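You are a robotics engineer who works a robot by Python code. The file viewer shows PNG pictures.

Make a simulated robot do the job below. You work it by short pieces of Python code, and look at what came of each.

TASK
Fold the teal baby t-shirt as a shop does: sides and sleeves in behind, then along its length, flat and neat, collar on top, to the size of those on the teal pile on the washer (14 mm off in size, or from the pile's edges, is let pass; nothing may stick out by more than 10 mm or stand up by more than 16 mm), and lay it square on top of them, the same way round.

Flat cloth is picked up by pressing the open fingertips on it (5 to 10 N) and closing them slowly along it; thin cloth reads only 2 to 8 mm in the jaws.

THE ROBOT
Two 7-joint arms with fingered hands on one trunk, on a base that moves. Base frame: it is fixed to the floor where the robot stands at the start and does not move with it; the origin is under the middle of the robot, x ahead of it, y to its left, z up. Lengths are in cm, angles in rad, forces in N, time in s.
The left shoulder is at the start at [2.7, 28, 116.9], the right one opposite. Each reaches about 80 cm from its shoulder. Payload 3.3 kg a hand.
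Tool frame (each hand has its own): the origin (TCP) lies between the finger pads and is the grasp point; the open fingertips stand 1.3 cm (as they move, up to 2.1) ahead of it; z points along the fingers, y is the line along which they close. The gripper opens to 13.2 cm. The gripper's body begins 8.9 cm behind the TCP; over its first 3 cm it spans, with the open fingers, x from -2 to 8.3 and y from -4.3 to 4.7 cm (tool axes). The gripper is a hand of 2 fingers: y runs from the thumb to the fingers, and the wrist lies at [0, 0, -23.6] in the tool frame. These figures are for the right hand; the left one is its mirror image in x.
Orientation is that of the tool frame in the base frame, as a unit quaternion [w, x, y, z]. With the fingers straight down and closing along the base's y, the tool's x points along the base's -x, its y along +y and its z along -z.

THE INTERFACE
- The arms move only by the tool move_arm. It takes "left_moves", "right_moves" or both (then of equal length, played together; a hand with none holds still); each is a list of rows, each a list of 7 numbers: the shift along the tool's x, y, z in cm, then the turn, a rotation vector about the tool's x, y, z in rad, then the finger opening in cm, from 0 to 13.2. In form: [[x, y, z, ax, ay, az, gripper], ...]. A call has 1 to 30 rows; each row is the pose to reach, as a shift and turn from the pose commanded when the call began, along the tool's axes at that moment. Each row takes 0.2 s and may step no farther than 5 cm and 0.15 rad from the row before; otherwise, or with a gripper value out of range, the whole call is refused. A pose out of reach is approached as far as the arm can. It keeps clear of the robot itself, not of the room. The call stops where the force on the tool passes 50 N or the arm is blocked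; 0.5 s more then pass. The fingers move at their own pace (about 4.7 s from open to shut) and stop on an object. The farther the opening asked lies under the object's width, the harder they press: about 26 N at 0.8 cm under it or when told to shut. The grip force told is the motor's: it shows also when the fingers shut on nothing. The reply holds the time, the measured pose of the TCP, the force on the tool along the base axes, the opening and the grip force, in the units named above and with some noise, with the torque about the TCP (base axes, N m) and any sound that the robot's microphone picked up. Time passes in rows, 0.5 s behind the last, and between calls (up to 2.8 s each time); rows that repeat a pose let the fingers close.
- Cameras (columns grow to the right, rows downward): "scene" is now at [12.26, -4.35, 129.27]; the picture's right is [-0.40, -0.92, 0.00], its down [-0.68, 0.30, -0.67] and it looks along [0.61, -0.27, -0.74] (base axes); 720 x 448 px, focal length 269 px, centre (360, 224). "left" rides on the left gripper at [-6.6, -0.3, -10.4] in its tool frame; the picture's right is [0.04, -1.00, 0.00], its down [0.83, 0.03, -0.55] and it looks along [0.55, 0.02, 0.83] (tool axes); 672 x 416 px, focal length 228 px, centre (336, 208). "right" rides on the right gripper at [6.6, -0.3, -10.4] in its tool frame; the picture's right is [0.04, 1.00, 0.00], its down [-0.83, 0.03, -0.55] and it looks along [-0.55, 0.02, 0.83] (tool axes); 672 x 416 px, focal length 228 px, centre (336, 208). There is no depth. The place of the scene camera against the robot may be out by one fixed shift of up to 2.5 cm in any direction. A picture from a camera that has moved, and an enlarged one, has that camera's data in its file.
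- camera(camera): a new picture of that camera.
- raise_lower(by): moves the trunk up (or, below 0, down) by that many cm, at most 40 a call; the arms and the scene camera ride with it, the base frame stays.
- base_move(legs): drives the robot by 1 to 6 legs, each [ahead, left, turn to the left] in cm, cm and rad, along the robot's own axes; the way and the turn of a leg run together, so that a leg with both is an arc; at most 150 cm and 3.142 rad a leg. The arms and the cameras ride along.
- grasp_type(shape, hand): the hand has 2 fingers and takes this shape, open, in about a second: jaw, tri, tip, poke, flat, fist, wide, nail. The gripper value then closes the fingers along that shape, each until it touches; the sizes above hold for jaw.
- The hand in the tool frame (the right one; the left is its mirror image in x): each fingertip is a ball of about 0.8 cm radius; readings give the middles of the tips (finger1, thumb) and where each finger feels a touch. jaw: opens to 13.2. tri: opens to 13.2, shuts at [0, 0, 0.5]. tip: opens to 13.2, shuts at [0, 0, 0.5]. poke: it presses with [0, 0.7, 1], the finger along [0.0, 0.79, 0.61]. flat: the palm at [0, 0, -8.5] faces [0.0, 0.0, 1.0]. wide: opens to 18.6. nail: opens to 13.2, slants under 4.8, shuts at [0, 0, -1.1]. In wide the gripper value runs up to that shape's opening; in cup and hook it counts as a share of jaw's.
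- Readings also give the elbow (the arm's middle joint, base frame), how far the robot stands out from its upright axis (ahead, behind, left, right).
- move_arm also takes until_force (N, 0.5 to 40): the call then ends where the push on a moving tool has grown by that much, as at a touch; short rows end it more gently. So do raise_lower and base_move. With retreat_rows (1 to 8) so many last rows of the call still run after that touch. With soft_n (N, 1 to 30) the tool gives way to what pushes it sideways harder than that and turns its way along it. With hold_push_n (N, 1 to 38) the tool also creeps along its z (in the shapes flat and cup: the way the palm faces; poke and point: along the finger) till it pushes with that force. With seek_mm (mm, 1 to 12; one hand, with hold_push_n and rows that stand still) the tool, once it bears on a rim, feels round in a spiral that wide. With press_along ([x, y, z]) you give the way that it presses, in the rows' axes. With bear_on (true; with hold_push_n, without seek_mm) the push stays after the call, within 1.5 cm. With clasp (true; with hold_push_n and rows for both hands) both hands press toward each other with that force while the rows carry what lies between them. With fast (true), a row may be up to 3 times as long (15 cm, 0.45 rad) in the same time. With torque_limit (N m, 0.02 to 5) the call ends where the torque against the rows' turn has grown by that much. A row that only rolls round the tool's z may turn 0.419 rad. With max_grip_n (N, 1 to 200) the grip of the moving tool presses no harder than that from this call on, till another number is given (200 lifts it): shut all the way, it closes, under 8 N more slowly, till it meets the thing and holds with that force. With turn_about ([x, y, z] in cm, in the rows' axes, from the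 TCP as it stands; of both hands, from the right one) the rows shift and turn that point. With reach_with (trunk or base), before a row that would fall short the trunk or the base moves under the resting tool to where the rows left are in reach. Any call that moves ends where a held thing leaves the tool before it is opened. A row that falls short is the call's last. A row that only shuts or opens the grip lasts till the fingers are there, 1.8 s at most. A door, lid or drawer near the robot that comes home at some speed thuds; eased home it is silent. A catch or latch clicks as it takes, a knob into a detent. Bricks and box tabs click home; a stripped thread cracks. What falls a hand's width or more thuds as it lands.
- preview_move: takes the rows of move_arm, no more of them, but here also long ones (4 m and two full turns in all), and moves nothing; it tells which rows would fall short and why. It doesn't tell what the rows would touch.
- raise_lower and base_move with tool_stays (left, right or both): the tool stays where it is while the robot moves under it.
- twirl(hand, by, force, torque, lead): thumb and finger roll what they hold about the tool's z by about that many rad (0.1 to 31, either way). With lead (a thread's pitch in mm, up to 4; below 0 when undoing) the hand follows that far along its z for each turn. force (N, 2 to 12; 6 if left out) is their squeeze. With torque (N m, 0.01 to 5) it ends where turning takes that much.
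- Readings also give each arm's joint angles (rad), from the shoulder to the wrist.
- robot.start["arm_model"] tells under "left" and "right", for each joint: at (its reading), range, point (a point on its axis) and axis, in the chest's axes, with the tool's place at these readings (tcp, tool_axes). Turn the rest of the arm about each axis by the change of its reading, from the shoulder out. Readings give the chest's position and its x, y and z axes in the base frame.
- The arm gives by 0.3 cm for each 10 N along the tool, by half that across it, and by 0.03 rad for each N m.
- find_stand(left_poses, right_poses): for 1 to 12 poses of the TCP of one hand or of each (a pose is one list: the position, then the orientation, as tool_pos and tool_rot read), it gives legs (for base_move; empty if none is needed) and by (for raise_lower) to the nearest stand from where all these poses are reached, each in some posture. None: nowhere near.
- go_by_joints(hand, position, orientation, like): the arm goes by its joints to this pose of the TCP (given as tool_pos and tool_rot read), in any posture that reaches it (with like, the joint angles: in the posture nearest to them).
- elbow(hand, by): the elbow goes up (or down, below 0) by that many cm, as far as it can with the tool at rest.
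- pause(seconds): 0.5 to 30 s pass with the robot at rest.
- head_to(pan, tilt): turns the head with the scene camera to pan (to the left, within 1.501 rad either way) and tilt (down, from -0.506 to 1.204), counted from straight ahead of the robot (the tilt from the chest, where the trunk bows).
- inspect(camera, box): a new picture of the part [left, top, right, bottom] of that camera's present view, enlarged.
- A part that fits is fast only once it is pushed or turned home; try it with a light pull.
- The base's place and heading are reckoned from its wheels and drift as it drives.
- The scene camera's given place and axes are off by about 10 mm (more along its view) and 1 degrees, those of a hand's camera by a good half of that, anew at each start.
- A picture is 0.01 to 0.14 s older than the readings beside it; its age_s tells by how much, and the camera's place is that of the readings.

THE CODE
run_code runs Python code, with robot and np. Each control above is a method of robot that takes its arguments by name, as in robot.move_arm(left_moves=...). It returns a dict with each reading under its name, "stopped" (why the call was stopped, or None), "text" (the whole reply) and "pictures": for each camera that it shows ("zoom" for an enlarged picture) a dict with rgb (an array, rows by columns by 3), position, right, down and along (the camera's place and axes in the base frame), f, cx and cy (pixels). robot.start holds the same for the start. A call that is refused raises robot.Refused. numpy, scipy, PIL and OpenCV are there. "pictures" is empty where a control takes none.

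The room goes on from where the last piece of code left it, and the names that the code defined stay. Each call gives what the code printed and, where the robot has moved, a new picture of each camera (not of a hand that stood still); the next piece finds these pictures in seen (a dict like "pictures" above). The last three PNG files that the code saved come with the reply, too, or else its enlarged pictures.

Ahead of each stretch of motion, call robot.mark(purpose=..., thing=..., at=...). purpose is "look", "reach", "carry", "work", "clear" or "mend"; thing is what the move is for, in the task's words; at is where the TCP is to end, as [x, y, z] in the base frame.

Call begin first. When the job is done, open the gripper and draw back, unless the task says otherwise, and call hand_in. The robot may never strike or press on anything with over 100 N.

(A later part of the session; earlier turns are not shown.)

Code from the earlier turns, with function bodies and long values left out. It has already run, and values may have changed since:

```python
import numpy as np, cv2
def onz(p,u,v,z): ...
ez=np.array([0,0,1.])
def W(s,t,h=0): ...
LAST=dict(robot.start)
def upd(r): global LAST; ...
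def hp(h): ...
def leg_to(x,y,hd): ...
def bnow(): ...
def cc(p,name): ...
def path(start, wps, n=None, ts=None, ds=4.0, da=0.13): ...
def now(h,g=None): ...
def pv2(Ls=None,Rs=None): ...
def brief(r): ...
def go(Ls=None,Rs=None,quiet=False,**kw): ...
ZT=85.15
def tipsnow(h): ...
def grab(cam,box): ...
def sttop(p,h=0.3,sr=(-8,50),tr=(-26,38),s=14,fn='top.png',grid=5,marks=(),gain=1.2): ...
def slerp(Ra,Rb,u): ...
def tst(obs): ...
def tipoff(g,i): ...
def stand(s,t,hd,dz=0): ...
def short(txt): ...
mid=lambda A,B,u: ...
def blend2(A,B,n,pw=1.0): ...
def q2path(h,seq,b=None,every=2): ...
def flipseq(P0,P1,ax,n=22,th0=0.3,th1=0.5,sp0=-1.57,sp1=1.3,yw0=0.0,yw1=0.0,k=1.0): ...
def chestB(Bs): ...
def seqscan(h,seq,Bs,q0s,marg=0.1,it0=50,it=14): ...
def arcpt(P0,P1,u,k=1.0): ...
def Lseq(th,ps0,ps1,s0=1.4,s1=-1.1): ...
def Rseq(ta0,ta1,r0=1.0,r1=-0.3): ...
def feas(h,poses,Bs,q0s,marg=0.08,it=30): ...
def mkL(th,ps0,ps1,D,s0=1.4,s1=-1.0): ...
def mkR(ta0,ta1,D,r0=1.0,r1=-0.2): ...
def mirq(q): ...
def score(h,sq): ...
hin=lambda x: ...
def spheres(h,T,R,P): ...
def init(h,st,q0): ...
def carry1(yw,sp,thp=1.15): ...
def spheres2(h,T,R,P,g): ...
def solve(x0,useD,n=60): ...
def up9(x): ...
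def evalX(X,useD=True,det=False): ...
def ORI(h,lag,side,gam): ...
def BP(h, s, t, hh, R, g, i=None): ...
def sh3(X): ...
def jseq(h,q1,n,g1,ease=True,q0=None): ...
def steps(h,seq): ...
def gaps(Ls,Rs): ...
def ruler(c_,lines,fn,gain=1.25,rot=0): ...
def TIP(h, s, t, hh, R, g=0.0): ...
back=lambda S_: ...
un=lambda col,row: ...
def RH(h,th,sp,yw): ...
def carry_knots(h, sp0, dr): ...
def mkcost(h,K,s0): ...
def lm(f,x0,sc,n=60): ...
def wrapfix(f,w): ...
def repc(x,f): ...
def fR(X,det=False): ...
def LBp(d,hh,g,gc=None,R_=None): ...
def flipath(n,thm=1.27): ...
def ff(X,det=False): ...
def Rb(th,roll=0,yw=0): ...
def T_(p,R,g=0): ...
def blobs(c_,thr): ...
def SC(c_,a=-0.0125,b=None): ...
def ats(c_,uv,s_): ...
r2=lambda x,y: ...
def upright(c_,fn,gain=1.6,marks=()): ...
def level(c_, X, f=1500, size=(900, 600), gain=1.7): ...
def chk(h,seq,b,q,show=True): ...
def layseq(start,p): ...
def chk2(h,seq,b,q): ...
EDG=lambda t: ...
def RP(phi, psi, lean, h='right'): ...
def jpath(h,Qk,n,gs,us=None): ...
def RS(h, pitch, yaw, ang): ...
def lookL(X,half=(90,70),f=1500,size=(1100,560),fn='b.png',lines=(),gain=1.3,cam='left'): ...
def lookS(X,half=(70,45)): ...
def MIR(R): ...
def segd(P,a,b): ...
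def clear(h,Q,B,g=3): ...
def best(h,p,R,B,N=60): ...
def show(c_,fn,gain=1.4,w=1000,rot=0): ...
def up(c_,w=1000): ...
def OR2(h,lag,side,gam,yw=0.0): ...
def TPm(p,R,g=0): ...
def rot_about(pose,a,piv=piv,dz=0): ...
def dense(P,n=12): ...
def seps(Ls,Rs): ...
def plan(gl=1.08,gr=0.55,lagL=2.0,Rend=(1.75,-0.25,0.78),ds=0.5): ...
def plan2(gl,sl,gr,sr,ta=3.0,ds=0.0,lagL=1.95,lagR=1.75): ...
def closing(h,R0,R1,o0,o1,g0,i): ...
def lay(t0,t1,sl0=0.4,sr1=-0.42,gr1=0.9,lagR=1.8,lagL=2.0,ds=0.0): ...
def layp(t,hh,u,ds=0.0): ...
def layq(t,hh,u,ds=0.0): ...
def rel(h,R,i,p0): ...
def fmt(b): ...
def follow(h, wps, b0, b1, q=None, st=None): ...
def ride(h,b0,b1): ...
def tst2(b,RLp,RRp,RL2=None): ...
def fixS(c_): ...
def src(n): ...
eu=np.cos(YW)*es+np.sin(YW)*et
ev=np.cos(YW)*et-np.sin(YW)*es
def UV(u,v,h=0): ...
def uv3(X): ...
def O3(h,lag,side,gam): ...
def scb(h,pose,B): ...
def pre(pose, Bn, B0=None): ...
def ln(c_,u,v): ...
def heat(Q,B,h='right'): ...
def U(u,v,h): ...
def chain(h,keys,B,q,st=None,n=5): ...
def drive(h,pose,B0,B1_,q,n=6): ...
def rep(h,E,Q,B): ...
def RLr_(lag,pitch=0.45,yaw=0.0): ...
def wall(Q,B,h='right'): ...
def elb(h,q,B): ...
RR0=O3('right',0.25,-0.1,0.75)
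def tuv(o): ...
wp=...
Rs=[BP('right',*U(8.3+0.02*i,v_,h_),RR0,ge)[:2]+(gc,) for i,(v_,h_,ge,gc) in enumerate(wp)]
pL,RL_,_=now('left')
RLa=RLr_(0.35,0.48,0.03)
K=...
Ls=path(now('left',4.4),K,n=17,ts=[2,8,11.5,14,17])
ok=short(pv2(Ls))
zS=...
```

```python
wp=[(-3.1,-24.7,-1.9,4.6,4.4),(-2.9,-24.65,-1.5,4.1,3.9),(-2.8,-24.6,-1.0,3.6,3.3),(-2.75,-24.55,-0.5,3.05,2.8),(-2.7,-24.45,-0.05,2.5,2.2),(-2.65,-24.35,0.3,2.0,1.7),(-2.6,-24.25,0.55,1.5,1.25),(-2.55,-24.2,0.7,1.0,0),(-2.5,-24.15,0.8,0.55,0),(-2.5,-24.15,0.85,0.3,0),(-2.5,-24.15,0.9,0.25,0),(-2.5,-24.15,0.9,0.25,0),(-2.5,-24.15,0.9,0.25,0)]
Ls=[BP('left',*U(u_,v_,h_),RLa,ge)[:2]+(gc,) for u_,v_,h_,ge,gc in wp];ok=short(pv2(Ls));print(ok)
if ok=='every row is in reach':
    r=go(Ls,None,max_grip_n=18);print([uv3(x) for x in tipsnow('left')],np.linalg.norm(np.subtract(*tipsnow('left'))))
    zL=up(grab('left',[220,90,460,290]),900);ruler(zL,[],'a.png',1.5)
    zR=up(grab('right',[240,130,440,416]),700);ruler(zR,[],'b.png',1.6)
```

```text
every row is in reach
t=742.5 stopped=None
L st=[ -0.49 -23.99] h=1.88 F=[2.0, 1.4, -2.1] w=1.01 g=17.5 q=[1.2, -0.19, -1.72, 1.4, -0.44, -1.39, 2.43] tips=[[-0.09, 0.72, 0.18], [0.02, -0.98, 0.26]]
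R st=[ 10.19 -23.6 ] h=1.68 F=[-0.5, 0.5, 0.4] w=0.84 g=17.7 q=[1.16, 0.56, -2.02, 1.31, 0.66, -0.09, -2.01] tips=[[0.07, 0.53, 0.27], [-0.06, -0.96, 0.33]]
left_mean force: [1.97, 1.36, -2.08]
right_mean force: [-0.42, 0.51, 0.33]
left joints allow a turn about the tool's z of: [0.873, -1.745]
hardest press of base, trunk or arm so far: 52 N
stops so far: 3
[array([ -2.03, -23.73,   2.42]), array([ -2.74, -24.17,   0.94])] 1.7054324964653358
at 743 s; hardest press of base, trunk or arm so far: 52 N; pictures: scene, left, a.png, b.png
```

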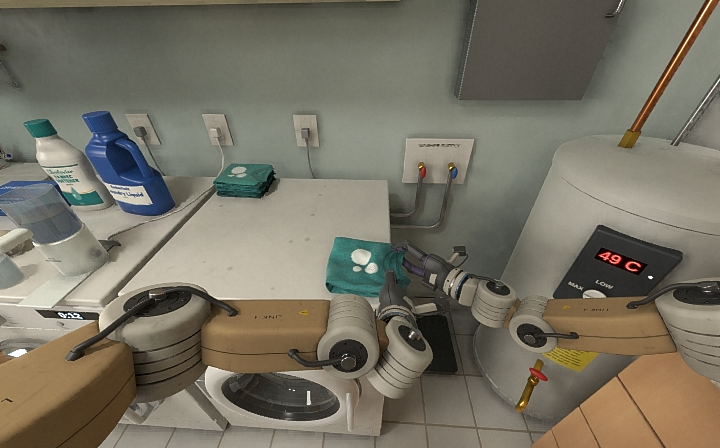

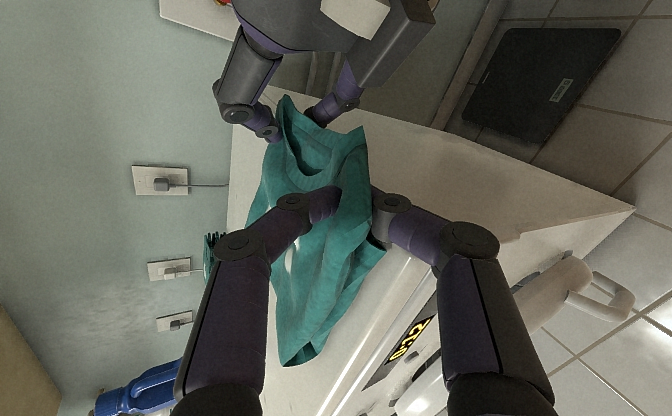

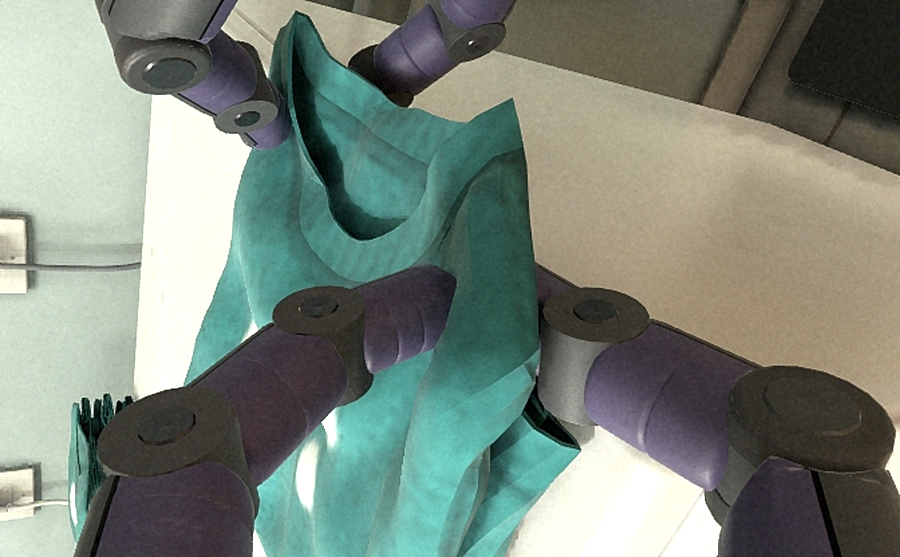

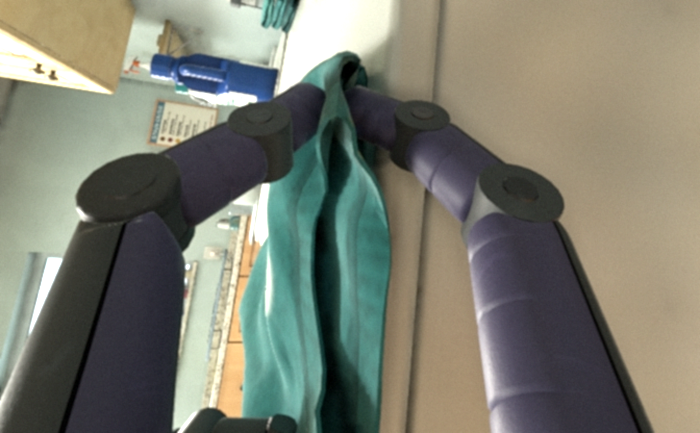

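```python
def flipkey(th,oR=None):
    v=-7.3-16.5*np.cos(th)+1.0*th/np.pi;h=1.8+12.8*np.sin(th)**0.9;a=th/np.pi
    sp=min(1,a*3)
    lagL=np.interp(a,[0,0.25,0.5,0.75,1],[0.35,0.8,1.45,2.1,2.6])
    o=[np.interp(a,[0,0.25,0.5,0.75,1],x) for x in ([0.25,0.8,1.2,1.6,1.95],[-0.1,-0.05,-0.05,-0.2,-0.42],[0.75,0.62,0.58,0.68,0.85])]
    return TIP('left',*U(-2.4-0.5*sp,v,h),RLr_(lagL,0.47,0.0)),TIP('right',*U(8.35+0.7*sp,v,h),O3('right',*o))
ths=np.linspace(0,np.pi,13)[1:];KK=[flipkey(t_) for t_ in ths]
qL=np.array(LAST['left_joint angles']);qR=np.array(LAST['right_joint angles'])
EL_,QL_=chain('left',[k[0] for k in KK],bnow(),qL,now('left'),n=2);ER_,QR_=chain('right',[k[1] for k in KK],bnow(),qR,now('right'),n=2)
print('L',EL_[1::2].round(1),clear('left',QL_,bnow())[2][1::2].round(1));print('R',ER_[1::2].round(1),QR_[1::2,1].round(2),wall(QR_,bnow())[1::2].round(1))
for k in (3,4,5):
  for b_ in [(-47,-19,0.7),(-49,-21,0.8),(-47,-21,0.8),(-49,-18,0.7),(-46,-23,0.85)]:
    BB=stand(*b_,bnow()[3]);o=[]
    for j,(h,Q_) in enumerate((('left',QL_),('right',QR_))):
        E0,Q0=drive(h,KK[k][j],bnow(),BB,Q_[2*k+1]);E,Q=chain(h,[x[j] for x in KK[k+1:]],BB,Q0[-1],KK[k][j],n=2);o.append('%.1f '%E0.max()+rep(h,E,np.r_[Q0[-1:],Q],BB))
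    print(k,b_,o)
```

```text
L [0. 0. 0. 0. 0. 0. 0. 0. 0. 0. 0. 0.] [ 4.8  5.7  6.6  7.3  7.8  8.9  8.4  5.2 -2.5 -3.2 -3.5 -4.4]
R [ 0.   0.   0.   0.   0.   0.5  4.9  9.7 14.  16.8 18.9 20.1] [ 0.62  0.57  0.43  0.23 -0.01 -0.32 -0.32 -0.32 -0.32 -0.32 -0.32 -0.32] [ 5.2  6.5 10.7 12.8 13.7 13.7 13.7 13.7 13.7 13.7 13.7 13.7]
3 (-47, -19, 0.7) ['1.0 l e0.0 q2 -0.32 db -1.6', '0.0 r e0.0 q2 -0.32 db 2.3 heat 14.7']
3 (-49, -21, 0.8) ['3.2 l e1.3 q2 -0.32 db 0.8', '0.0 r e0.4 q2 -0.32 db 2.4 heat 14.5']
3 (-47, -21, 0.8) ['1.8 l e0.2 q2 -0.32 db 0.9', '0.0 r e0.0 q2 -0.32 db 2.4 heat 13.3']
3 (-49, -18, 0.7) ['2.9 l e1.1 q2 -0.32 db 1.0', '0.0 r e0.0 q2 -0.32 db 2.3 heat 16.3']
3 (-46, -23, 0.85) ['0.8 l e0.0 q2 -0.32 db -0.6', '0.0 r e0.0 q2 -0.32 db 2.4 heat 12.4']
4 (-47, -19, 0.7) ['0.0 l e0.0 q2 -0.25 db 2.3', '0.0 r e0.0 q2 -0.32 db 2.3 heat 19.7']
4 (-49, -21, 0.8) ['0.0 l e0.0 q2 -0.32 db 1.4', '0.0 r e0.4 q2 -0.32 db 2.4 heat 19.4']
4 (-47, -21, 0.8) ['0.0 l e0.0 q2 -0.28 db 1.5', '0.0 r e0.0 q2 -0.32 db 2.4 heat 18.9']
4 (-49, -18, 0.7) ['0.0 l e0.0 q2 -0.31 db 1.6', '0.0 r e0.0 q2 -0.32 db 2.3 heat 20.6']
4 (-46, -23, 0.85) ['0.0 l e0.0 q2 -0.26 db 0.8', '0.0 r e0.0 q2 -0.32 db 2.4 heat 18.6']
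5 (-47, -19, 0.7) ['0.0 l e0.0 q2 -0.15 db 2.5', '0.0 r e0.0 q2 -0.32 db 2.3 heat 24.8']
5 (-49, -21, 0.8) ['0.0 l e0.0 q2 -0.23 db 1.0', '0.0 r e0.4 q2 -0.32 db 2.4 heat 24.7']
5 (-47, -21, 0.8) ['0.0 l e0.0 q2 -0.20 db 0.8', '0.0 r e0.0 q2 -0.32 db 2.4 heat 24.3']
5 (-49, -18, 0.7) ['0.0 l e0.0 q2 -0.20 db 2.8', '0.0 r e0.0 q2 -0.32 db 2.3 heat 25.4']
5 (-46, -23, 0.85) ['0.0 l e0.0 q2 -0.20 db -0.1', '0.0 r e0.0 q2 -0.32 db 2.4 heat 24.2']
at 743 s; hardest press of base, trunk or arm so far: 52 N; pictures: none, as the robot has not moved
```

```python
for k in (4,5):
  for b_ in [(-47,-15,0.6),(-47,-15,0.75),(-46,-12,0.6),(-45,-10,0.5),(-47,-12,0.7),(-44,-15,0.65),(-48,-9,0.55)]:
    BB=stand(*b_,bnow()[3]);o=[]
    for j,(h,Q_) in enumerate((('left',QL_),('right',QR_))):
        E0,Q0=drive(h,KK[k][j],bnow(),BB,Q_[2*k+1]);E,Q=chain(h,[x[j] for x in KK[k+1:]],BB,Q0[-1],KK[k][j],n=2);o.append('%.1f '%E0.max()+rep(h,E,np.r_[Q0[-1:],Q],BB)[:22])
    print(k,b_,o,Q[-1].round(2))
```

```text
4 (-47, -15, 0.6) ['0.0 l e0.0 q2 -0.28 db 1.0', '0.0 r e0.0 q2 -0.32 db 2.3'] [ 1.39 -0.32 -1.45  0.57 -1.03 -0.98 -2.72]
4 (-47, -15, 0.75) ['2.5 l e0.5 q2 -0.32 db 0.4', '0.0 r e0.0 q2 -0.32 db 2.9'] [ 1.77 -0.32 -2.42  1.02 -1.11 -0.18 -1.71]
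4 (-46, -12, 0.6) ['1.2 l e0.0 q2 -0.32 db -0.', '0.0 r e0.0 q2 -0.32 db 2.5'] [ 1.63 -0.32 -2.05  0.88 -1.22 -0.48 -2.03]
4 (-45, -10, 0.5) ['0.6 l e0.0 q2 -0.32 db -1.', '0.0 r e0.0 q2 -0.32 db 2.1'] [ 1.51 -0.32 -1.75  0.84 -1.24 -0.75 -2.28]
4 (-47, -12, 0.7) ['3.9 l e1.9 q2 -0.32 db -0.', '0.0 r e0.0 q2 -0.29 db 3.3'] [ 1.8  -0.29 -2.39  1.14 -1.11 -0.24 -1.68]
4 (-44, -15, 0.65) ['0.0 l e0.0 q2 -0.29 db -2.', '0.0 r e0.0 q2 -0.32 db 2.3'] [ 1.49 -0.32 -1.71  0.73 -1.3  -0.78 -2.24]
4 (-48, -9, 0.55) ['3.5 l e1.3 q2 -0.32 db 0.6', '0.0 r e0.0 q2 -0.32 db 2.7'] [ 1.72 -0.32 -2.26  1.   -1.09 -0.32 -1.93]
5 (-47, -15, 0.6) ['0.0 l e0.0 q2 -0.16 db 2.7', '0.0 r e0.0 q2 -0.32 db 2.3'] [ 1.39 -0.32 -1.45  0.57 -1.03 -0.98 -2.72]
5 (-47, -15, 0.75) ['0.0 l e0.0 q2 -0.28 db 1.6', '0.0 r e0.0 q2 -0.25 db 3.8'] [ 1.7  -0.25 -2.23  0.96 -1.21 -0.33 -1.84]
5 (-46, -12, 0.6) ['0.0 l e0.0 q2 -0.23 db 0.3', '0.0 r e0.0 q2 -0.32 db 2.6'] [ 1.63 -0.32 -2.05  0.88 -1.22 -0.48 -2.03]
5 (-45, -10, 0.5) ['0.0 l e0.0 q2 -0.21 db -0.', '0.0 r e0.0 q2 -0.32 db 2.4'] [ 1.51 -0.32 -1.75  0.84 -1.24 -0.75 -2.28]
5 (-47, -12, 0.7) ['0.0 l e0.0 q2 -0.32 db 0.6', '0.0 r e0.0 q2 -0.21 db 4.4'] [ 1.72 -0.21 -2.19  1.1  -1.22 -0.4  -1.81]
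5 (-44, -15, 0.65) ['0.0 l e0.0 q2 -0.16 db -0.', '0.0 r e0.0 q2 -0.32 db 2.4'] [ 1.49 -0.32 -1.71  0.73 -1.3  -0.78 -2.24]
5 (-48, -9, 0.55) ['0.0 l e0.0 q2 -0.30 db 1.3', '0.0 r e0.0 q2 -0.30 db 3.1'] [ 1.69 -0.3  -2.18  0.98 -1.12 -0.38 -1.98]
at 743 s; hardest press of base, trunk or arm so far: 52 N; pictures: none, as the robot has not moved
```

```python
def flipkey(th):
    v=-7.3-16.5*np.cos(th)+1.0*th/np.pi;h=1.8+12.8*max(0,np.sin(th))**0.9;a=th/np.pi
    sp=min(1,a*3);xs=[0,0.25,0.5,0.75,1]
    lagL=np.interp(a,xs,[0.35,0.8,1.4,2.1,2.6]);yw=np.interp(a,xs,[0.03,-0.05,-0.12,-0.05,0])
    o=[np.interp(a,xs,x) for x in ([0.25,0.7,1.0,1.4,1.8],[-0.1,-0.05,-0.05,-0.15,-0.35],[0.75,0.62,0.58,0.68,0.85])]
    return TIP('left',*U(-2.4-0.5*sp,v,h),RLr_(lagL,0.47,yw)),TIP('right',*U(8.35+0.7*sp,v,h),O3('right',*o))
th1=1.5
K1=[flipkey(t_) for t_ in np.linspace(0,th1,15)[1:]];K2=[flipkey(t_) for t_ in np.linspace(th1,np.pi-0.12,15)[1:]]
E1={};Q1={}
for j,(h,q) in enumerate((('left',qL),('right',qR))):
    E1[h],Q1[h]=chain(h,[k[j] for k in K1],bnow(),q,now(h),n=1);print(rep(h,E1[h],Q1[h],bnow()))
print(wall(Q1['right'],bnow()).min())
for b_ in [(-47,-15,0.7),(-48,-14,0.7),(-47,-13,0.62),(-48,-16,0.75)]:
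    BB=stand(*b_,bnow()[3]);o=[]
    for j,h in enumerate(('left','right')):
        E0,Q0=drive(h,K1[-1][j],bnow(),BB,Q1[h][-1]);E,Q=chain(h,[x[j] for x in K2],BB,Q0[-1],K1[-1][j],n=1);o.append('%.1f '%E0.max()+rep(h,E,np.r_[Q0[-1:],Q],BB)[:23])
    print(b_,o,Q[-1].round(2))
Ls=[k[0] for k in K1];Rs=[k[1] for k in K1];print(short(pv2(Ls,Rs)),steps('left',Ls),steps('right',Rs),gaps(Ls,Rs)[0])
```

```text
l e0.0 q2 -0.17 db 4.1
r e0.0 q2 -0.05 db 6.2 heat 18.9
5.199999999999989
(-47, -15, 0.7) ['0.0 l e0.0 q2 -0.23 db 2.1', '0.0 r e0.0 q2 -0.28 db 3.3 '] [ 1.8  -0.28 -2.32  1.07 -1.1  -0.26 -1.56]
(-48, -14, 0.7) ['0.0 l e0.0 q2 -0.27 db 1.6', '0.0 r e0.0 q2 -0.24 db 4.0 '] [ 1.81 -0.24 -2.31  1.12 -1.09 -0.29 -1.57]
(-47, -13, 0.62) ['0.0 l e0.0 q2 -0.21 db 2.4', '0.0 r e0.0 q2 -0.32 db 2.7 '] [ 1.8  -0.32 -2.3   1.06 -1.07 -0.27 -1.61]
(-48, -16, 0.75) ['0.0 l e0.0 q2 -0.27 db 0.9', '0.0 r e0.0 q2 -0.24 db 4.0 '] [ 1.79 -0.24 -2.32  1.07 -1.1  -0.27 -1.57]
every row is in reach (np.float64(1.85), np.float64(0.078)) (np.float64(1.8), np.float64(0.066)) [4.2 4.4 4.7 4.9 4.9 5.  5.1 5.2 5.3 5.4 5.5 5.5 5.6 5.6]
at 743 s; hardest press of base, trunk or arm so far: 52 N; pictures: scene
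```

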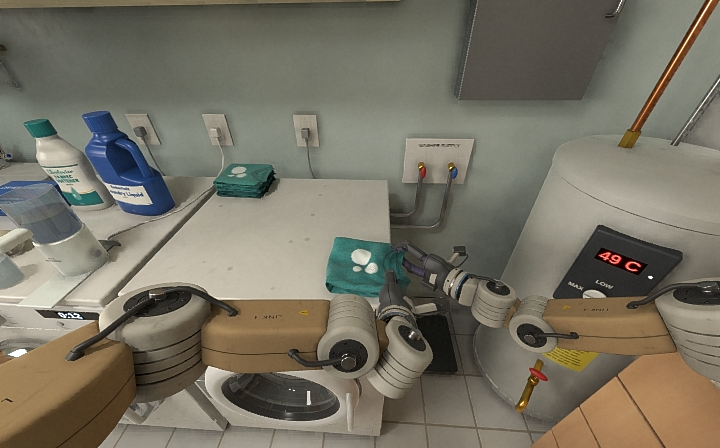

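```python
K1=[flipkey(t_) for t_ in np.linspace(0,th1,12)[1:]]
Ls=[k[0] for k in K1];Rs=[k[1] for k in K1]
robot.mark(purpose='mend',thing='teal baby t-shirt (open the collar half)',at=[float(x) for x in K2[-1][1][0]])
r=go(Ls,Rs);print(wall(LAST['right_joint angles'],bnow()),[np.linalg.norm(np.subtract(*tipsnow(h))).round(2) for h in ('left','right')])
zS=up(lookS(W(4,-12,5),(56,50)),1000);ruler(zS,[],'c.png',1.4)
zL=up(grab('left',[200,60,560,416]),800);ruler(zL,[],'a.png',1.5)
zR=up(grab('right',[230,100,600,416]),800);ruler(zR,[],'b.png',1.6)
```

```text
t=746.1 stopped=None
L st=[-2.36 -8.08] h=14.74 F=[2.7, 1.3, -2.1] w=0.99 g=18.1 q=[0.6, 0.14, -0.64, 2.13, -0.35, -1.46, 2.15] tips=[[-0.08, 0.62, 0.17], [0.02, -0.98, 0.26]]
R st=[ 9.49 -7.52] h=14.64 F=[-0.7, 0.4, 0.4] w=0.78 g=17.3 q=[1.89, -0.04, -1.97, 1.09, -0.64, -0.05, -1.61] tips=[[0.07, 0.53, 0.27], [-0.06, -0.96, 0.33]]
left joints allow a turn about the tool's z of: [5.934, -2.094]
right joints allow a turn about the tool's z of: [5.411, -1.745]
hardest press of base, trunk or arm so far: 52 N
stops so far: 3
[13.7] [np.float64(1.61), np.float64(1.5)]
at 746 s; hardest press of base, trunk or arm so far: 52 N; pictures: scene, right, left, c.png, a.png, b.png
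```

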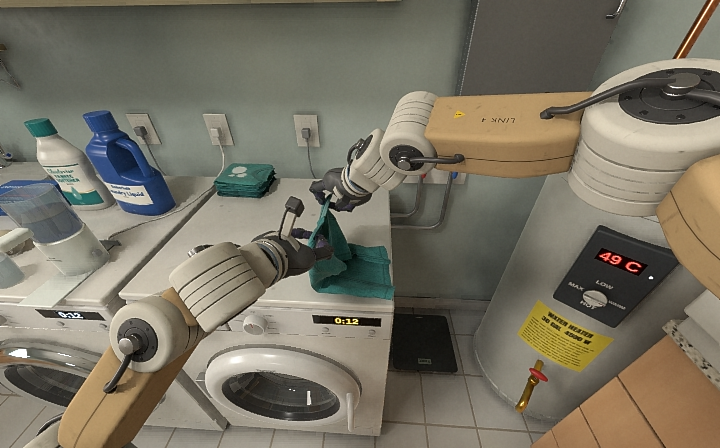

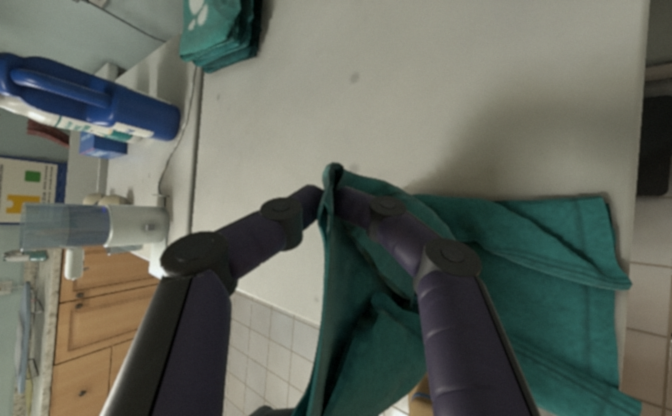

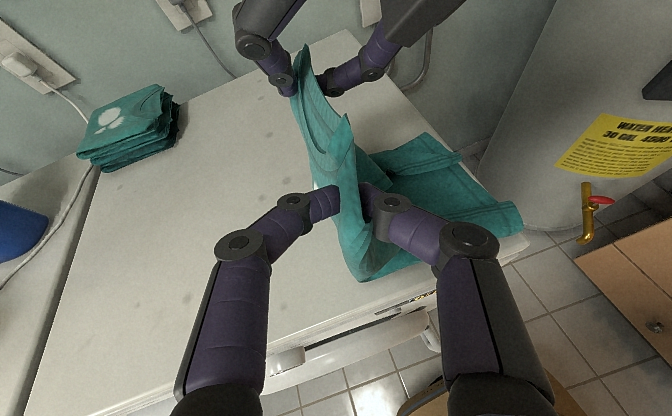

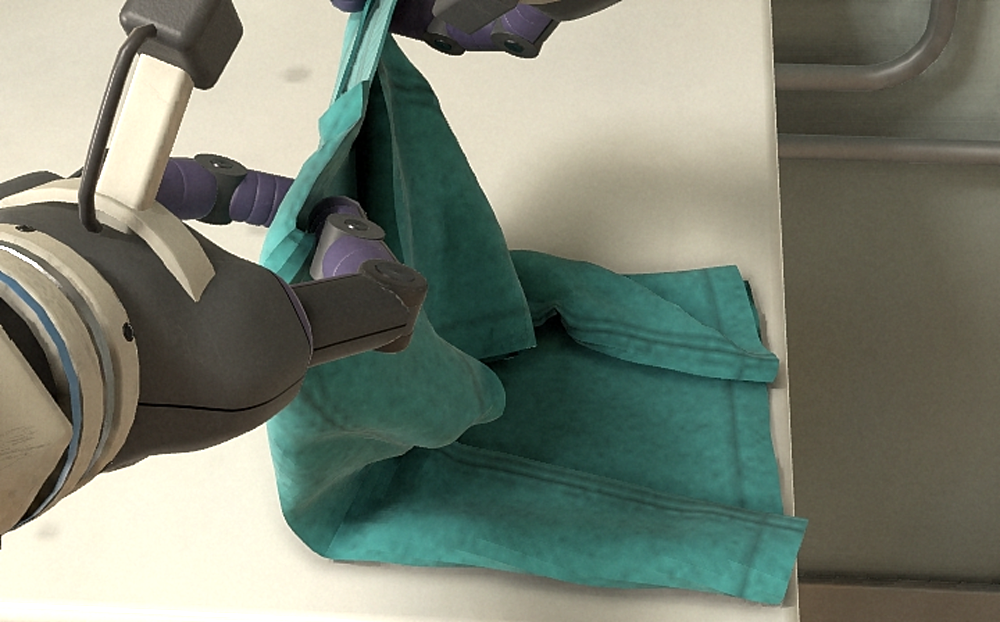

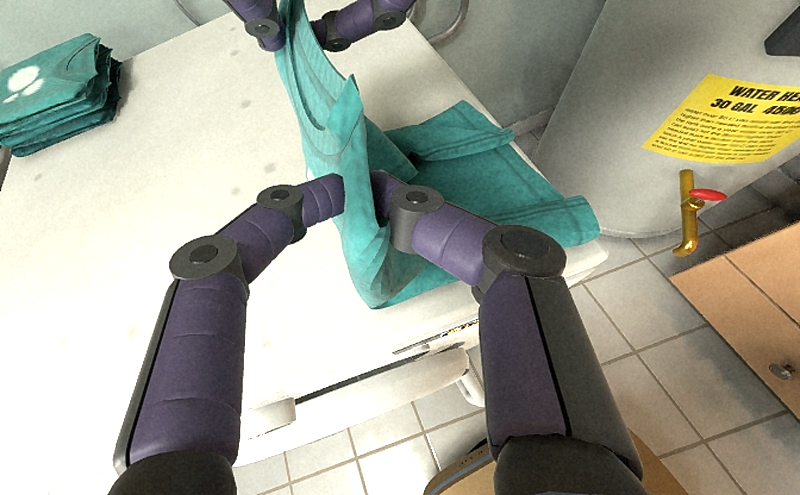

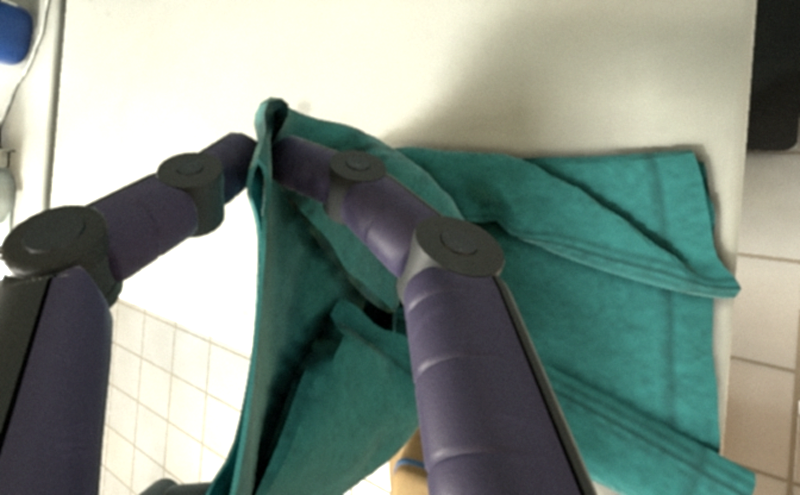

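```python
BB=stand(-47.5,-14.5,0.69,bnow()[3])
r=upd(robot.base_move(legs=[leg_to(*BB[:3])],tool_stays='both'));brief(r);print(bnow())
K2=[flipkey(t_) for t_ in np.linspace(th1,np.pi-0.22,12)[1:]]
Ls=[k[0] for k in K2];Rs=[k[1] for k in K2];ok=short(pv2(Ls,Rs));print(ok,steps('left',Ls),steps('right',Rs),gaps(Ls,Rs)[0].min(),q2path('right',Rs)[:,1].round(2),[uv3(k[0]) for k in (Ls[-1],Rs[-1])])
```

```text
t=749.9 stopped=None
L st=[-2.32 -8.09] h=14.73 F=[2.5, 1.6, -1.9] w=0.99 g=18.5 q=[0.91, -0.17, -1.16, 1.76, -0.26, -1.34, 2.39] tips=[[-0.08, 0.62, 0.17], [0.02, -0.98, 0.26]]
R st=[ 9.49 -7.46] h=14.65 F=[-0.8, 0.0, 0.5] w=0.78 g=18.5 q=[2.11, 0.76, -2.08, 2.06, -0.8, -0.44, -1.35] tips=[[0.07, 0.53, 0.27], [-0.06, -0.96, 0.33]]
hardest press of base, trunk or arm so far: 52 N
stops so far: 3
cut short: leg 1
(-0.87, -36.97, 0.638, 0.0799999999999983)
every row is in reach (np.float64(2.26), np.float64(0.121)) (np.float64(2.17), np.float64(0.075)) 2.3 [ 0.64  0.51  0.39  0.27  0.16  0.05 -0.05 -0.14 -0.23 -0.3  -0.37] [array([-3.15,  9.85,  5.01]), array([8.9 , 9.49, 5.28])]
at 750 s; hardest press of base, trunk or arm so far: 52 N; pictures: scene
```

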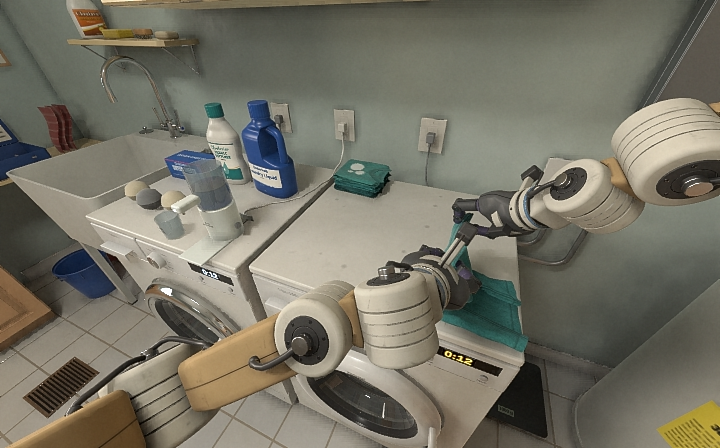

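```python
def flipkey(th,endo=(1.8,-0.35,0.85)):
    v=-7.3-16.5*np.cos(th)+1.0*th/np.pi;h=1.8+12.8*max(0,np.sin(th))**0.9;a=th/np.pi
    sp=min(1,a*3);xs=[0,0.25,0.5,0.75,1]
    lagL=np.interp(a,xs,[0.35,0.8,1.4,2.1,2.6]);yw=np.interp(a,xs,[0.03,-0.05,-0.12,-0.05,0])
    o=[np.interp(a,[0,0.25,0.5,1],x+[e]) for x,e in zip(([0.25,0.7,1.0],[-0.1,-0.05,-0.05],[0.75,0.62,0.58]),endo)]
    return TIP('left',*U(-2.4-0.5*sp,v,h),RLr_(lagL,0.47,yw)),TIP('right',*U(8.35+0.7*sp,v,h),O3('right',*o))
for endo in [(1.8,-0.35,0.85),(1.55,-0.35,0.75),(1.7,-0.6,0.85),(1.4,-0.3,0.6),(1.9,-0.7,0.9)]:
    K2=[flipkey(t_,endo) for t_ in np.linspace(th1,np.pi-0.08,13)[1:]];Ls=[k[0] for k in K2];Rs=[k[1] for k in K2]
    Q=q2path('right',Rs);print(endo,Q[:,1].min().round(2),clear('right',Q,bnow())[2].min().round(1),gaps(Ls,Rs)[0].min(),Q[-1].round(2),short(pv2(Ls,Rs)))
```

```text
(1.8, -0.35, 0.85) -0.38 1.9 1.9 [ 1.68 -0.38 -2.26  0.77 -1.07 -0.28 -1.82] every row is in reach
(1.55, -0.35, 0.75) -0.21 4.5 2.9 [ 1.77 -0.21 -2.26  1.09 -0.89 -0.32 -1.6 ] every row is in reach
(1.7, -0.6, 0.85) -0.12 5.7 2.8 [ 1.8  -0.12 -2.32  1.28 -0.74 -0.47 -1.82] every row is in reach
(1.4, -0.3, 0.6) -0.11 5.8 4.4 [ 1.78 -0.11 -2.2   1.11 -0.82 -0.22 -1.6 ] every row is in reach
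(1.9, -0.7, 0.9) -0.16 5.1 2.9 [ 1.82 -0.16 -2.36  1.24 -0.75 -0.39 -1.97] every row is in reach
at 751 s; hardest press of base, trunk or arm so far: 52 N; pictures: scene
```

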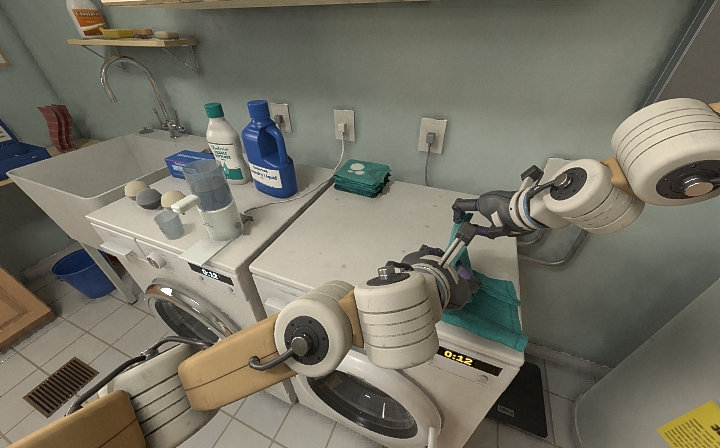

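```python
K2=[flipkey(t_,(1.7,-0.48,0.8)) for t_ in np.linspace(th1,np.pi-0.1,13)[1:]];Ls=[k[0] for k in K2];Rs=[k[1] for k in K2]
ok=short(pv2(Ls,Rs));print(ok,steps('left',Ls),q2path('right',Rs)[:,1].min())
if ok=='every row is in reach':
    r=go(Ls,Rs);print([uv3(x) for x in tipsnow('left')],[uv3(x) for x in tipsnow('right')])
    zS=up(lookS(W(3,-5,1),(110,80)),1100);ruler(zS,[],'c.png',1.4)
    fl=cc(robot.camera(camera='left')['pictures']['left'],'left');fr=cc(robot.camera(camera='right')['pictures']['right'],'right')
    sttop(fr,h=0.8,sr=(-10,20),tr=(-26,16),s=24,grid=2,fn='a.png',gain=1.5)
```

```text
every row is in reach (np.float64(2.25), np.float64(0.12)) -0.2169872908070879
t=754.1 stopped=None
L st=[-4.08 10.  ] h=3.34 F=[3.0, 1.7, -2.1] w=0.99 g=17.8 q=[0.24, -0.11, -0.52, 1.82, -0.07, -0.95, 2.58] tips=[[-0.08, 0.62, 0.17], [0.02, -0.98, 0.26]]
R st=[ 8.04 10.65] h=3.67 F=[-1.1, 0.1, 0.7] w=0.78 g=17.5 q=[1.75, -0.17, -2.15, 1.1, -0.95, -0.41, -1.84] tips=[[0.07, 0.53, 0.27], [-0.06, -0.96, 0.33]]
left joints allow a turn about the tool's z of: [6.283, 0.0]
right joints allow a turn about the tool's z of: [6.283, -1.047]
hardest press of base, trunk or arm so far: 52 N
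stops so far: 3
[array([-3.23, 10.73,  2.85]), array([-2.68,  9.68,  3.93])] [array([9.37, 9.55, 3.57]), array([ 8.68, 10.86,  3.33])]
at 754 s; hardest press of base, trunk or arm so far: 52 N; pictures: scene, right, left, c.png, a.png
```

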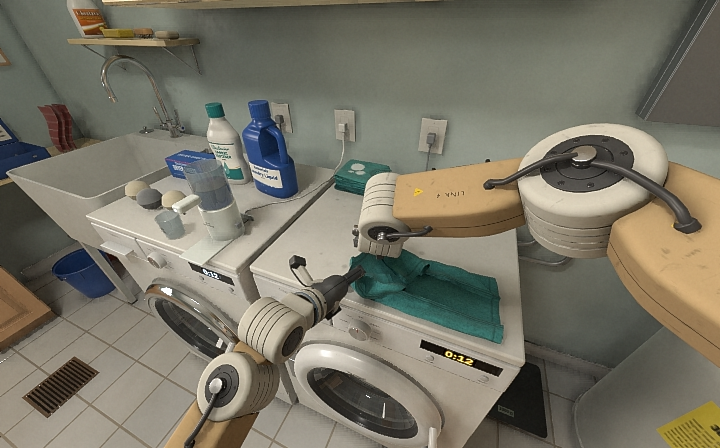

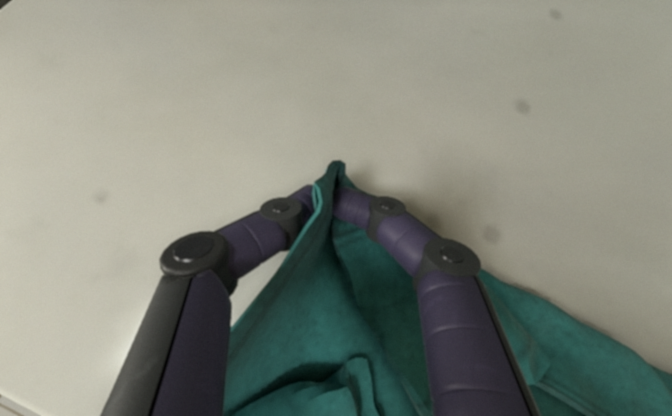

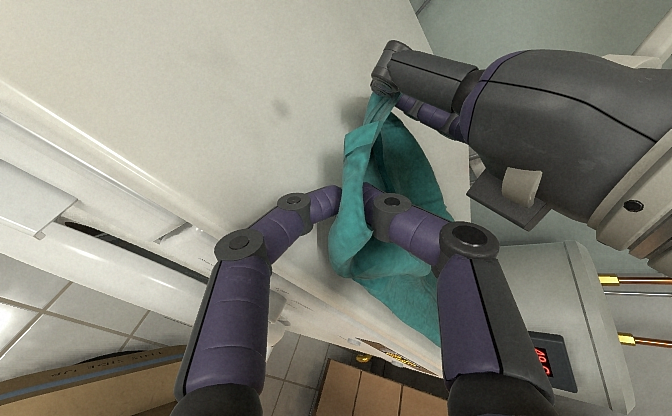

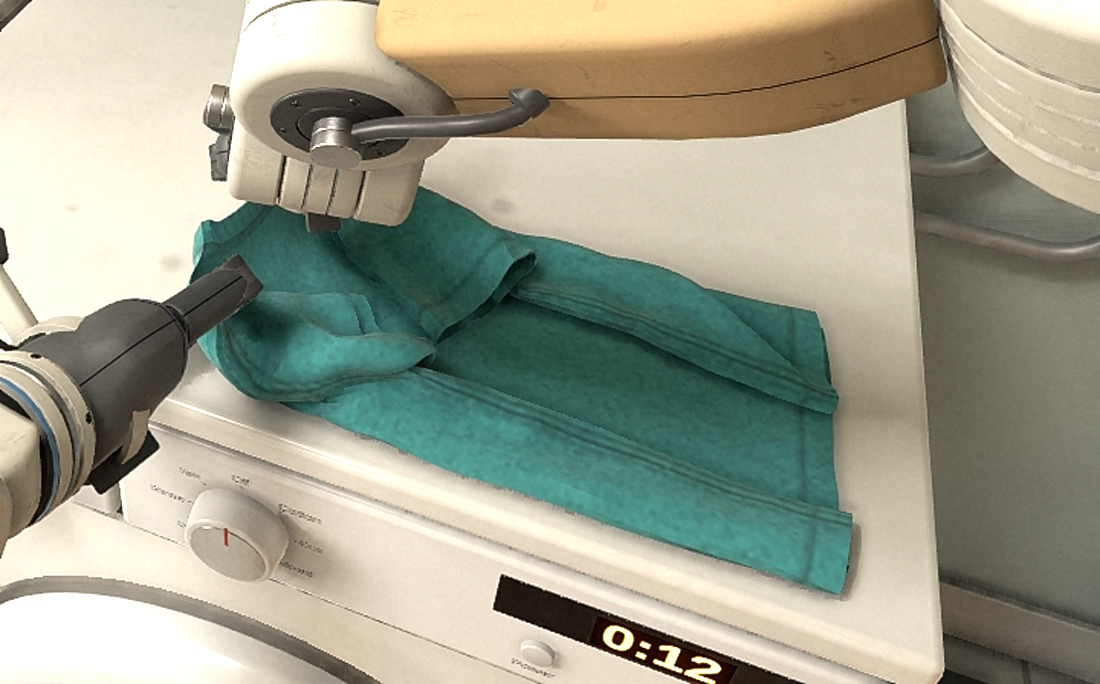

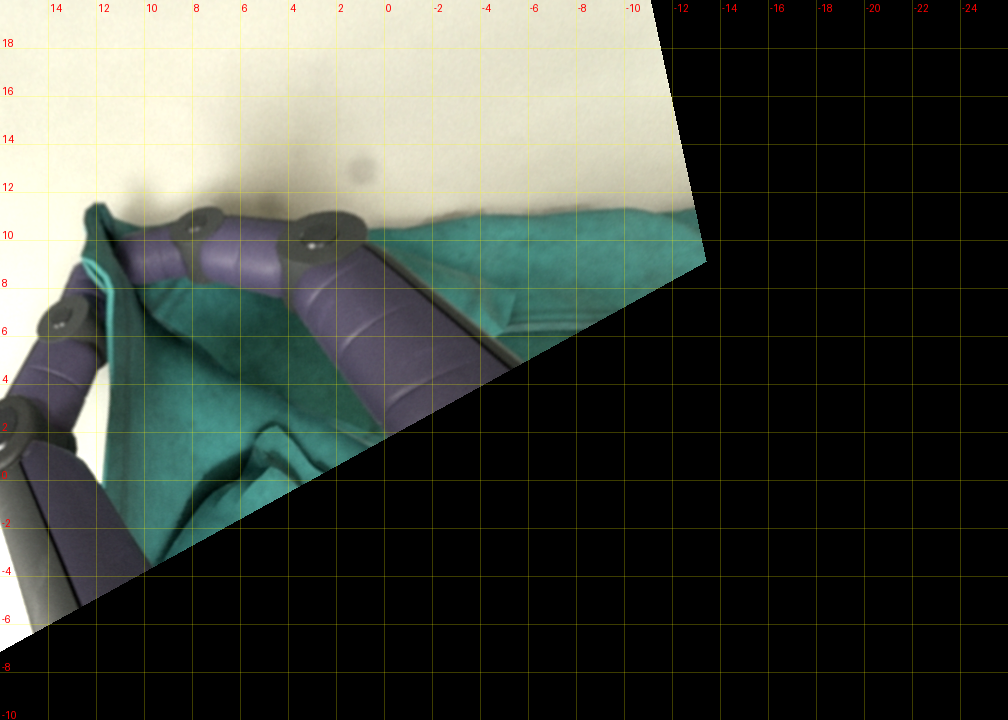

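```python
RLe=hp('left')[1];RRe=hp('right')[1];RLf=RLr_(2.15,0.55,0.0)
wl=[(-2.75,10.2,3.2,0.2,0,0),(-2.8,10.5,2.4,0.2,0,0.1),(-2.85,10.7,2.0,0.2,0,0.2),(-2.85,10.7,1.9,0.6,1.4,0.5),(-2.85,10.75,1.8,1.1,1.9,0.8),(-2.85,10.9,1.8,1.6,2.2,1),(-2.9,11.5,1.9,2.1,2.4,1),(-3.0,12.2,2.0,2.4,2.4,1),(-3.1,12.7,2.3,2.4,2.4,1),(-3.3,13.0,3.4,2.4,2.4,1),(-3.6,12.6,5.2,2.4,2.4,1)]
wr=[(9.4,10.0,2.8,0.2,0),(9.4,10.4,1.9,0.2,0),(9.45,10.6,1.45,0.2,0),(9.45,10.6,1.45,0.6,1.4),(9.45,10.65,1.5,1.1,1.9),(9.45,10.8,1.6,1.6,2.2),(9.45,11.4,1.65,2.1,2.4),(9.45,12.1,1.7,2.4,2.4),(9.45,12.7,1.9,2.4,2.4),(9.4,12.9,3.2,2.4,2.4),(9.3,12.3,5.2,2.4,2.4)]
RRf=O3('right',1.5,-0.42,0.72)
Ls=[BP('left',*U(u_,v_,h_),slerp(RLe,RLf,a_),ge,1)[:2]+(gc,) for u_,v_,h_,ge,gc,a_ in wl]
Rs=[BP('right',*U(u_,v_,h_),slerp(RRe,RRf,min(1,i/5)),ge,0)[:2]+(gc,) for i,(u_,v_,h_,ge,gc) in enumerate(wr)]
print([uv3(p+R@tipoff(w[3],0))[1:].tolist() for (p,R,g),w in zip(Ls,wl)]);print([uv3(p+R@tipoff(w[3],1))[1:].tolist() for (p,R,g),w in zip(Rs,wr)])
print(short(pv2(Ls,Rs)),steps('left',Ls),steps('right',Rs),gaps(Ls,Rs)[0].min(),q2path('right',Rs)[:,1].min())
```

```text
[[11.28, 1.88], [11.64, 1.12], [11.89, 0.76], [12.33, 0.56], [12.95, 0.38], [13.65, 0.31], [14.68, 0.17], [15.63, 0.13], [16.13, 0.43], [16.43, 1.53], [16.03, 3.33]]
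[[11.61, 2.66], [12.02, 1.81], [12.23, 1.41], [12.6, 1.47], [13.1, 1.6], [13.71, 1.81], [14.77, 1.89], [15.74, 1.96], [16.34, 2.16], [16.54, 3.46], [15.94, 5.46]]
every row is in reach (np.float64(1.87), np.float64(0.117)) (np.float64(2.09), np.float64(0.029)) 2.8 -0.262575131847058
at 754 s; hardest press of base, trunk or arm so far: 52 N; pictures: scene
```

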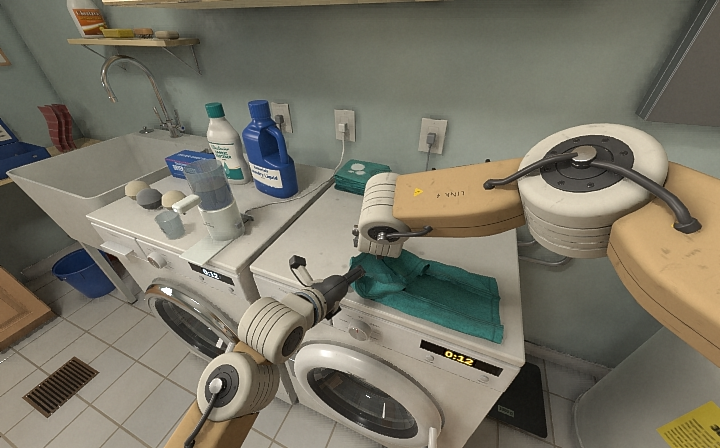

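```python
RLf=RLr_(1.7,0.6,0.0);RRf=O3('right',1.3,-0.42,0.65)
wl=[(-2.75,10.2,3.3,0.2,0,0),(-2.8,10.5,2.6,0.2,0,0.12),(-2.85,10.7,2.1,0.2,0,0.26),(-2.85,10.7,2.0,0.6,1.4,0.4),(-2.85,10.75,1.95,1.1,1.9,0.55),(-2.85,10.9,1.9,1.6,2.2,0.7),(-2.9,11.5,1.8,2.1,2.4,0.85),(-3.0,12.1,1.75,2.4,2.4,0.95),(-3.1,12.6,1.9,2.4,2.4,1),(-3.3,12.9,3.2,2.4,2.4,1),(-3.6,12.4,5.2,2.4,2.4,1)]
Ls=[BP('left',*U(u_,v_,h_),slerp(RLe,RLf,a_),ge,1)[:2]+(gc,) for u_,v_,h_,ge,gc,a_ in wl]
Rs=[BP('right',*U(u_,v_,h_),slerp(RRe,RRf,min(1,i/7)),ge,0)[:2]+(gc,) for i,(u_,v_,h_,ge,gc) in enumerate(wr)]
hl=[uv3(p+R@tipoff(w[3],0))[2] for (p,R,g),w in zip(Ls,wl)];print(hl)
ok=short(pv2(Ls,Rs));print(ok,steps('left',Ls),gaps(Ls,Rs)[0].min(),q2path('right',Rs)[:,1].min())
if ok=='every row is in reach' and min(hl)>0.88 and steps('left',Ls)[1]<0.15:
    robot.mark(purpose='clear',thing='teal baby t-shirt (shoulders)',at=[float(x) for x in Rs[-1][0]])
    r=go(Ls,Rs)
    zS=up(lookS(W(3,-3,1),(115,80)),1100);ruler(zS,[],'c.png',1.4)
    fl=cc(robot.camera(camera='left')['pictures']['left'],'left');fr=cc(robot.camera(camera='right')['pictures']['right'],'right')
    sttop(fl,h=0.8,sr=(-10,16),tr=(-24,18),s=24,grid=2,fn='a.png',gain=1.4)
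```

```text
[np.float64(1.98), np.float64(1.38), np.float64(1.02), np.float64(0.86), np.float64(0.81), np.float64(0.88), np.float64(1.01), np.float64(1.18), np.float64(1.47), np.float64(2.77), np.float64(4.77)]
every row is in reach (np.float64(2.08), np.float64(0.126)) 2.7 -0.20265111134792013
at 754 s; hardest press of base, trunk or arm so far: 52 N; pictures: scene
```

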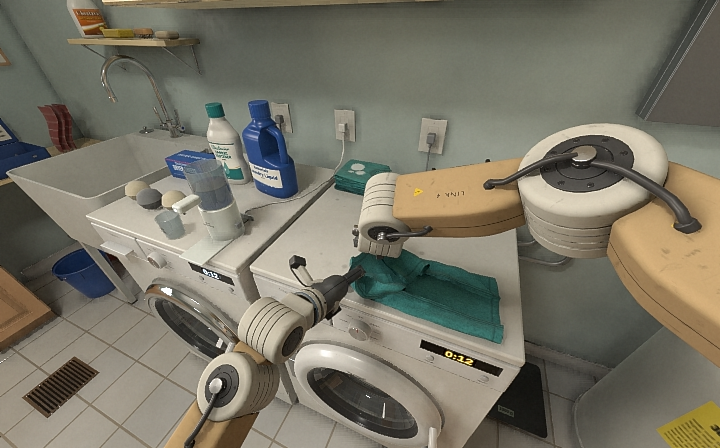

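```python
Ls=[(p+max(0,1.0-h_)*ez,R,g) for (p,R,g),h_ in zip(Ls,hl)]
robot.mark(purpose='clear',thing='teal baby t-shirt (shoulders)',at=[float(x) for x in Rs[-1][0]])
r=go(Ls,Rs)
zS=up(lookS(W(3,-3,1),(115,80)),1100);ruler(zS,[],'c.png',1.4)
fl=cc(robot.camera(camera='left')['pictures']['left'],'left');fr=cc(robot.camera(camera='right')['pictures']['right'],'right')
sttop(fl,h=0.8,sr=(-10,16),tr=(-24,18),s=24,grid=2,fn='a.png',gain=1.4)
```

```text
t=756.8 stopped=None
L st=[-5.21 14.17] h=5.24 F=[1.9, 1.5, -1.9] w=2.39 g=0.0 q=[0.47, 0.03, -0.42, 1.85, -0.67, -1.16, 2.4] tips=[[0.04, 2.01, 0.51], [0.04, -2.11, 0.46]]
R st=[ 7.01 14.35] h=5.98 F=[0.0, 0.1, 0.3] w=2.45 g=0.0 q=[1.72, -0.03, -1.99, 1.17, -0.78, -0.45, -1.82] tips=[[0.01, 2.01, 0.4], [-0.02, -2.19, 0.54]]
left joints allow a turn about the tool's z of: [6.283, -0.524]
right joints allow a turn about the tool's z of: [5.236, -1.571]
hardest press of base, trunk or arm so far: 52 N
stops so far: 3
at 757 s; hardest press of base, trunk or arm so far: 52 N; pictures: scene, right, left, c.png, a.png
```

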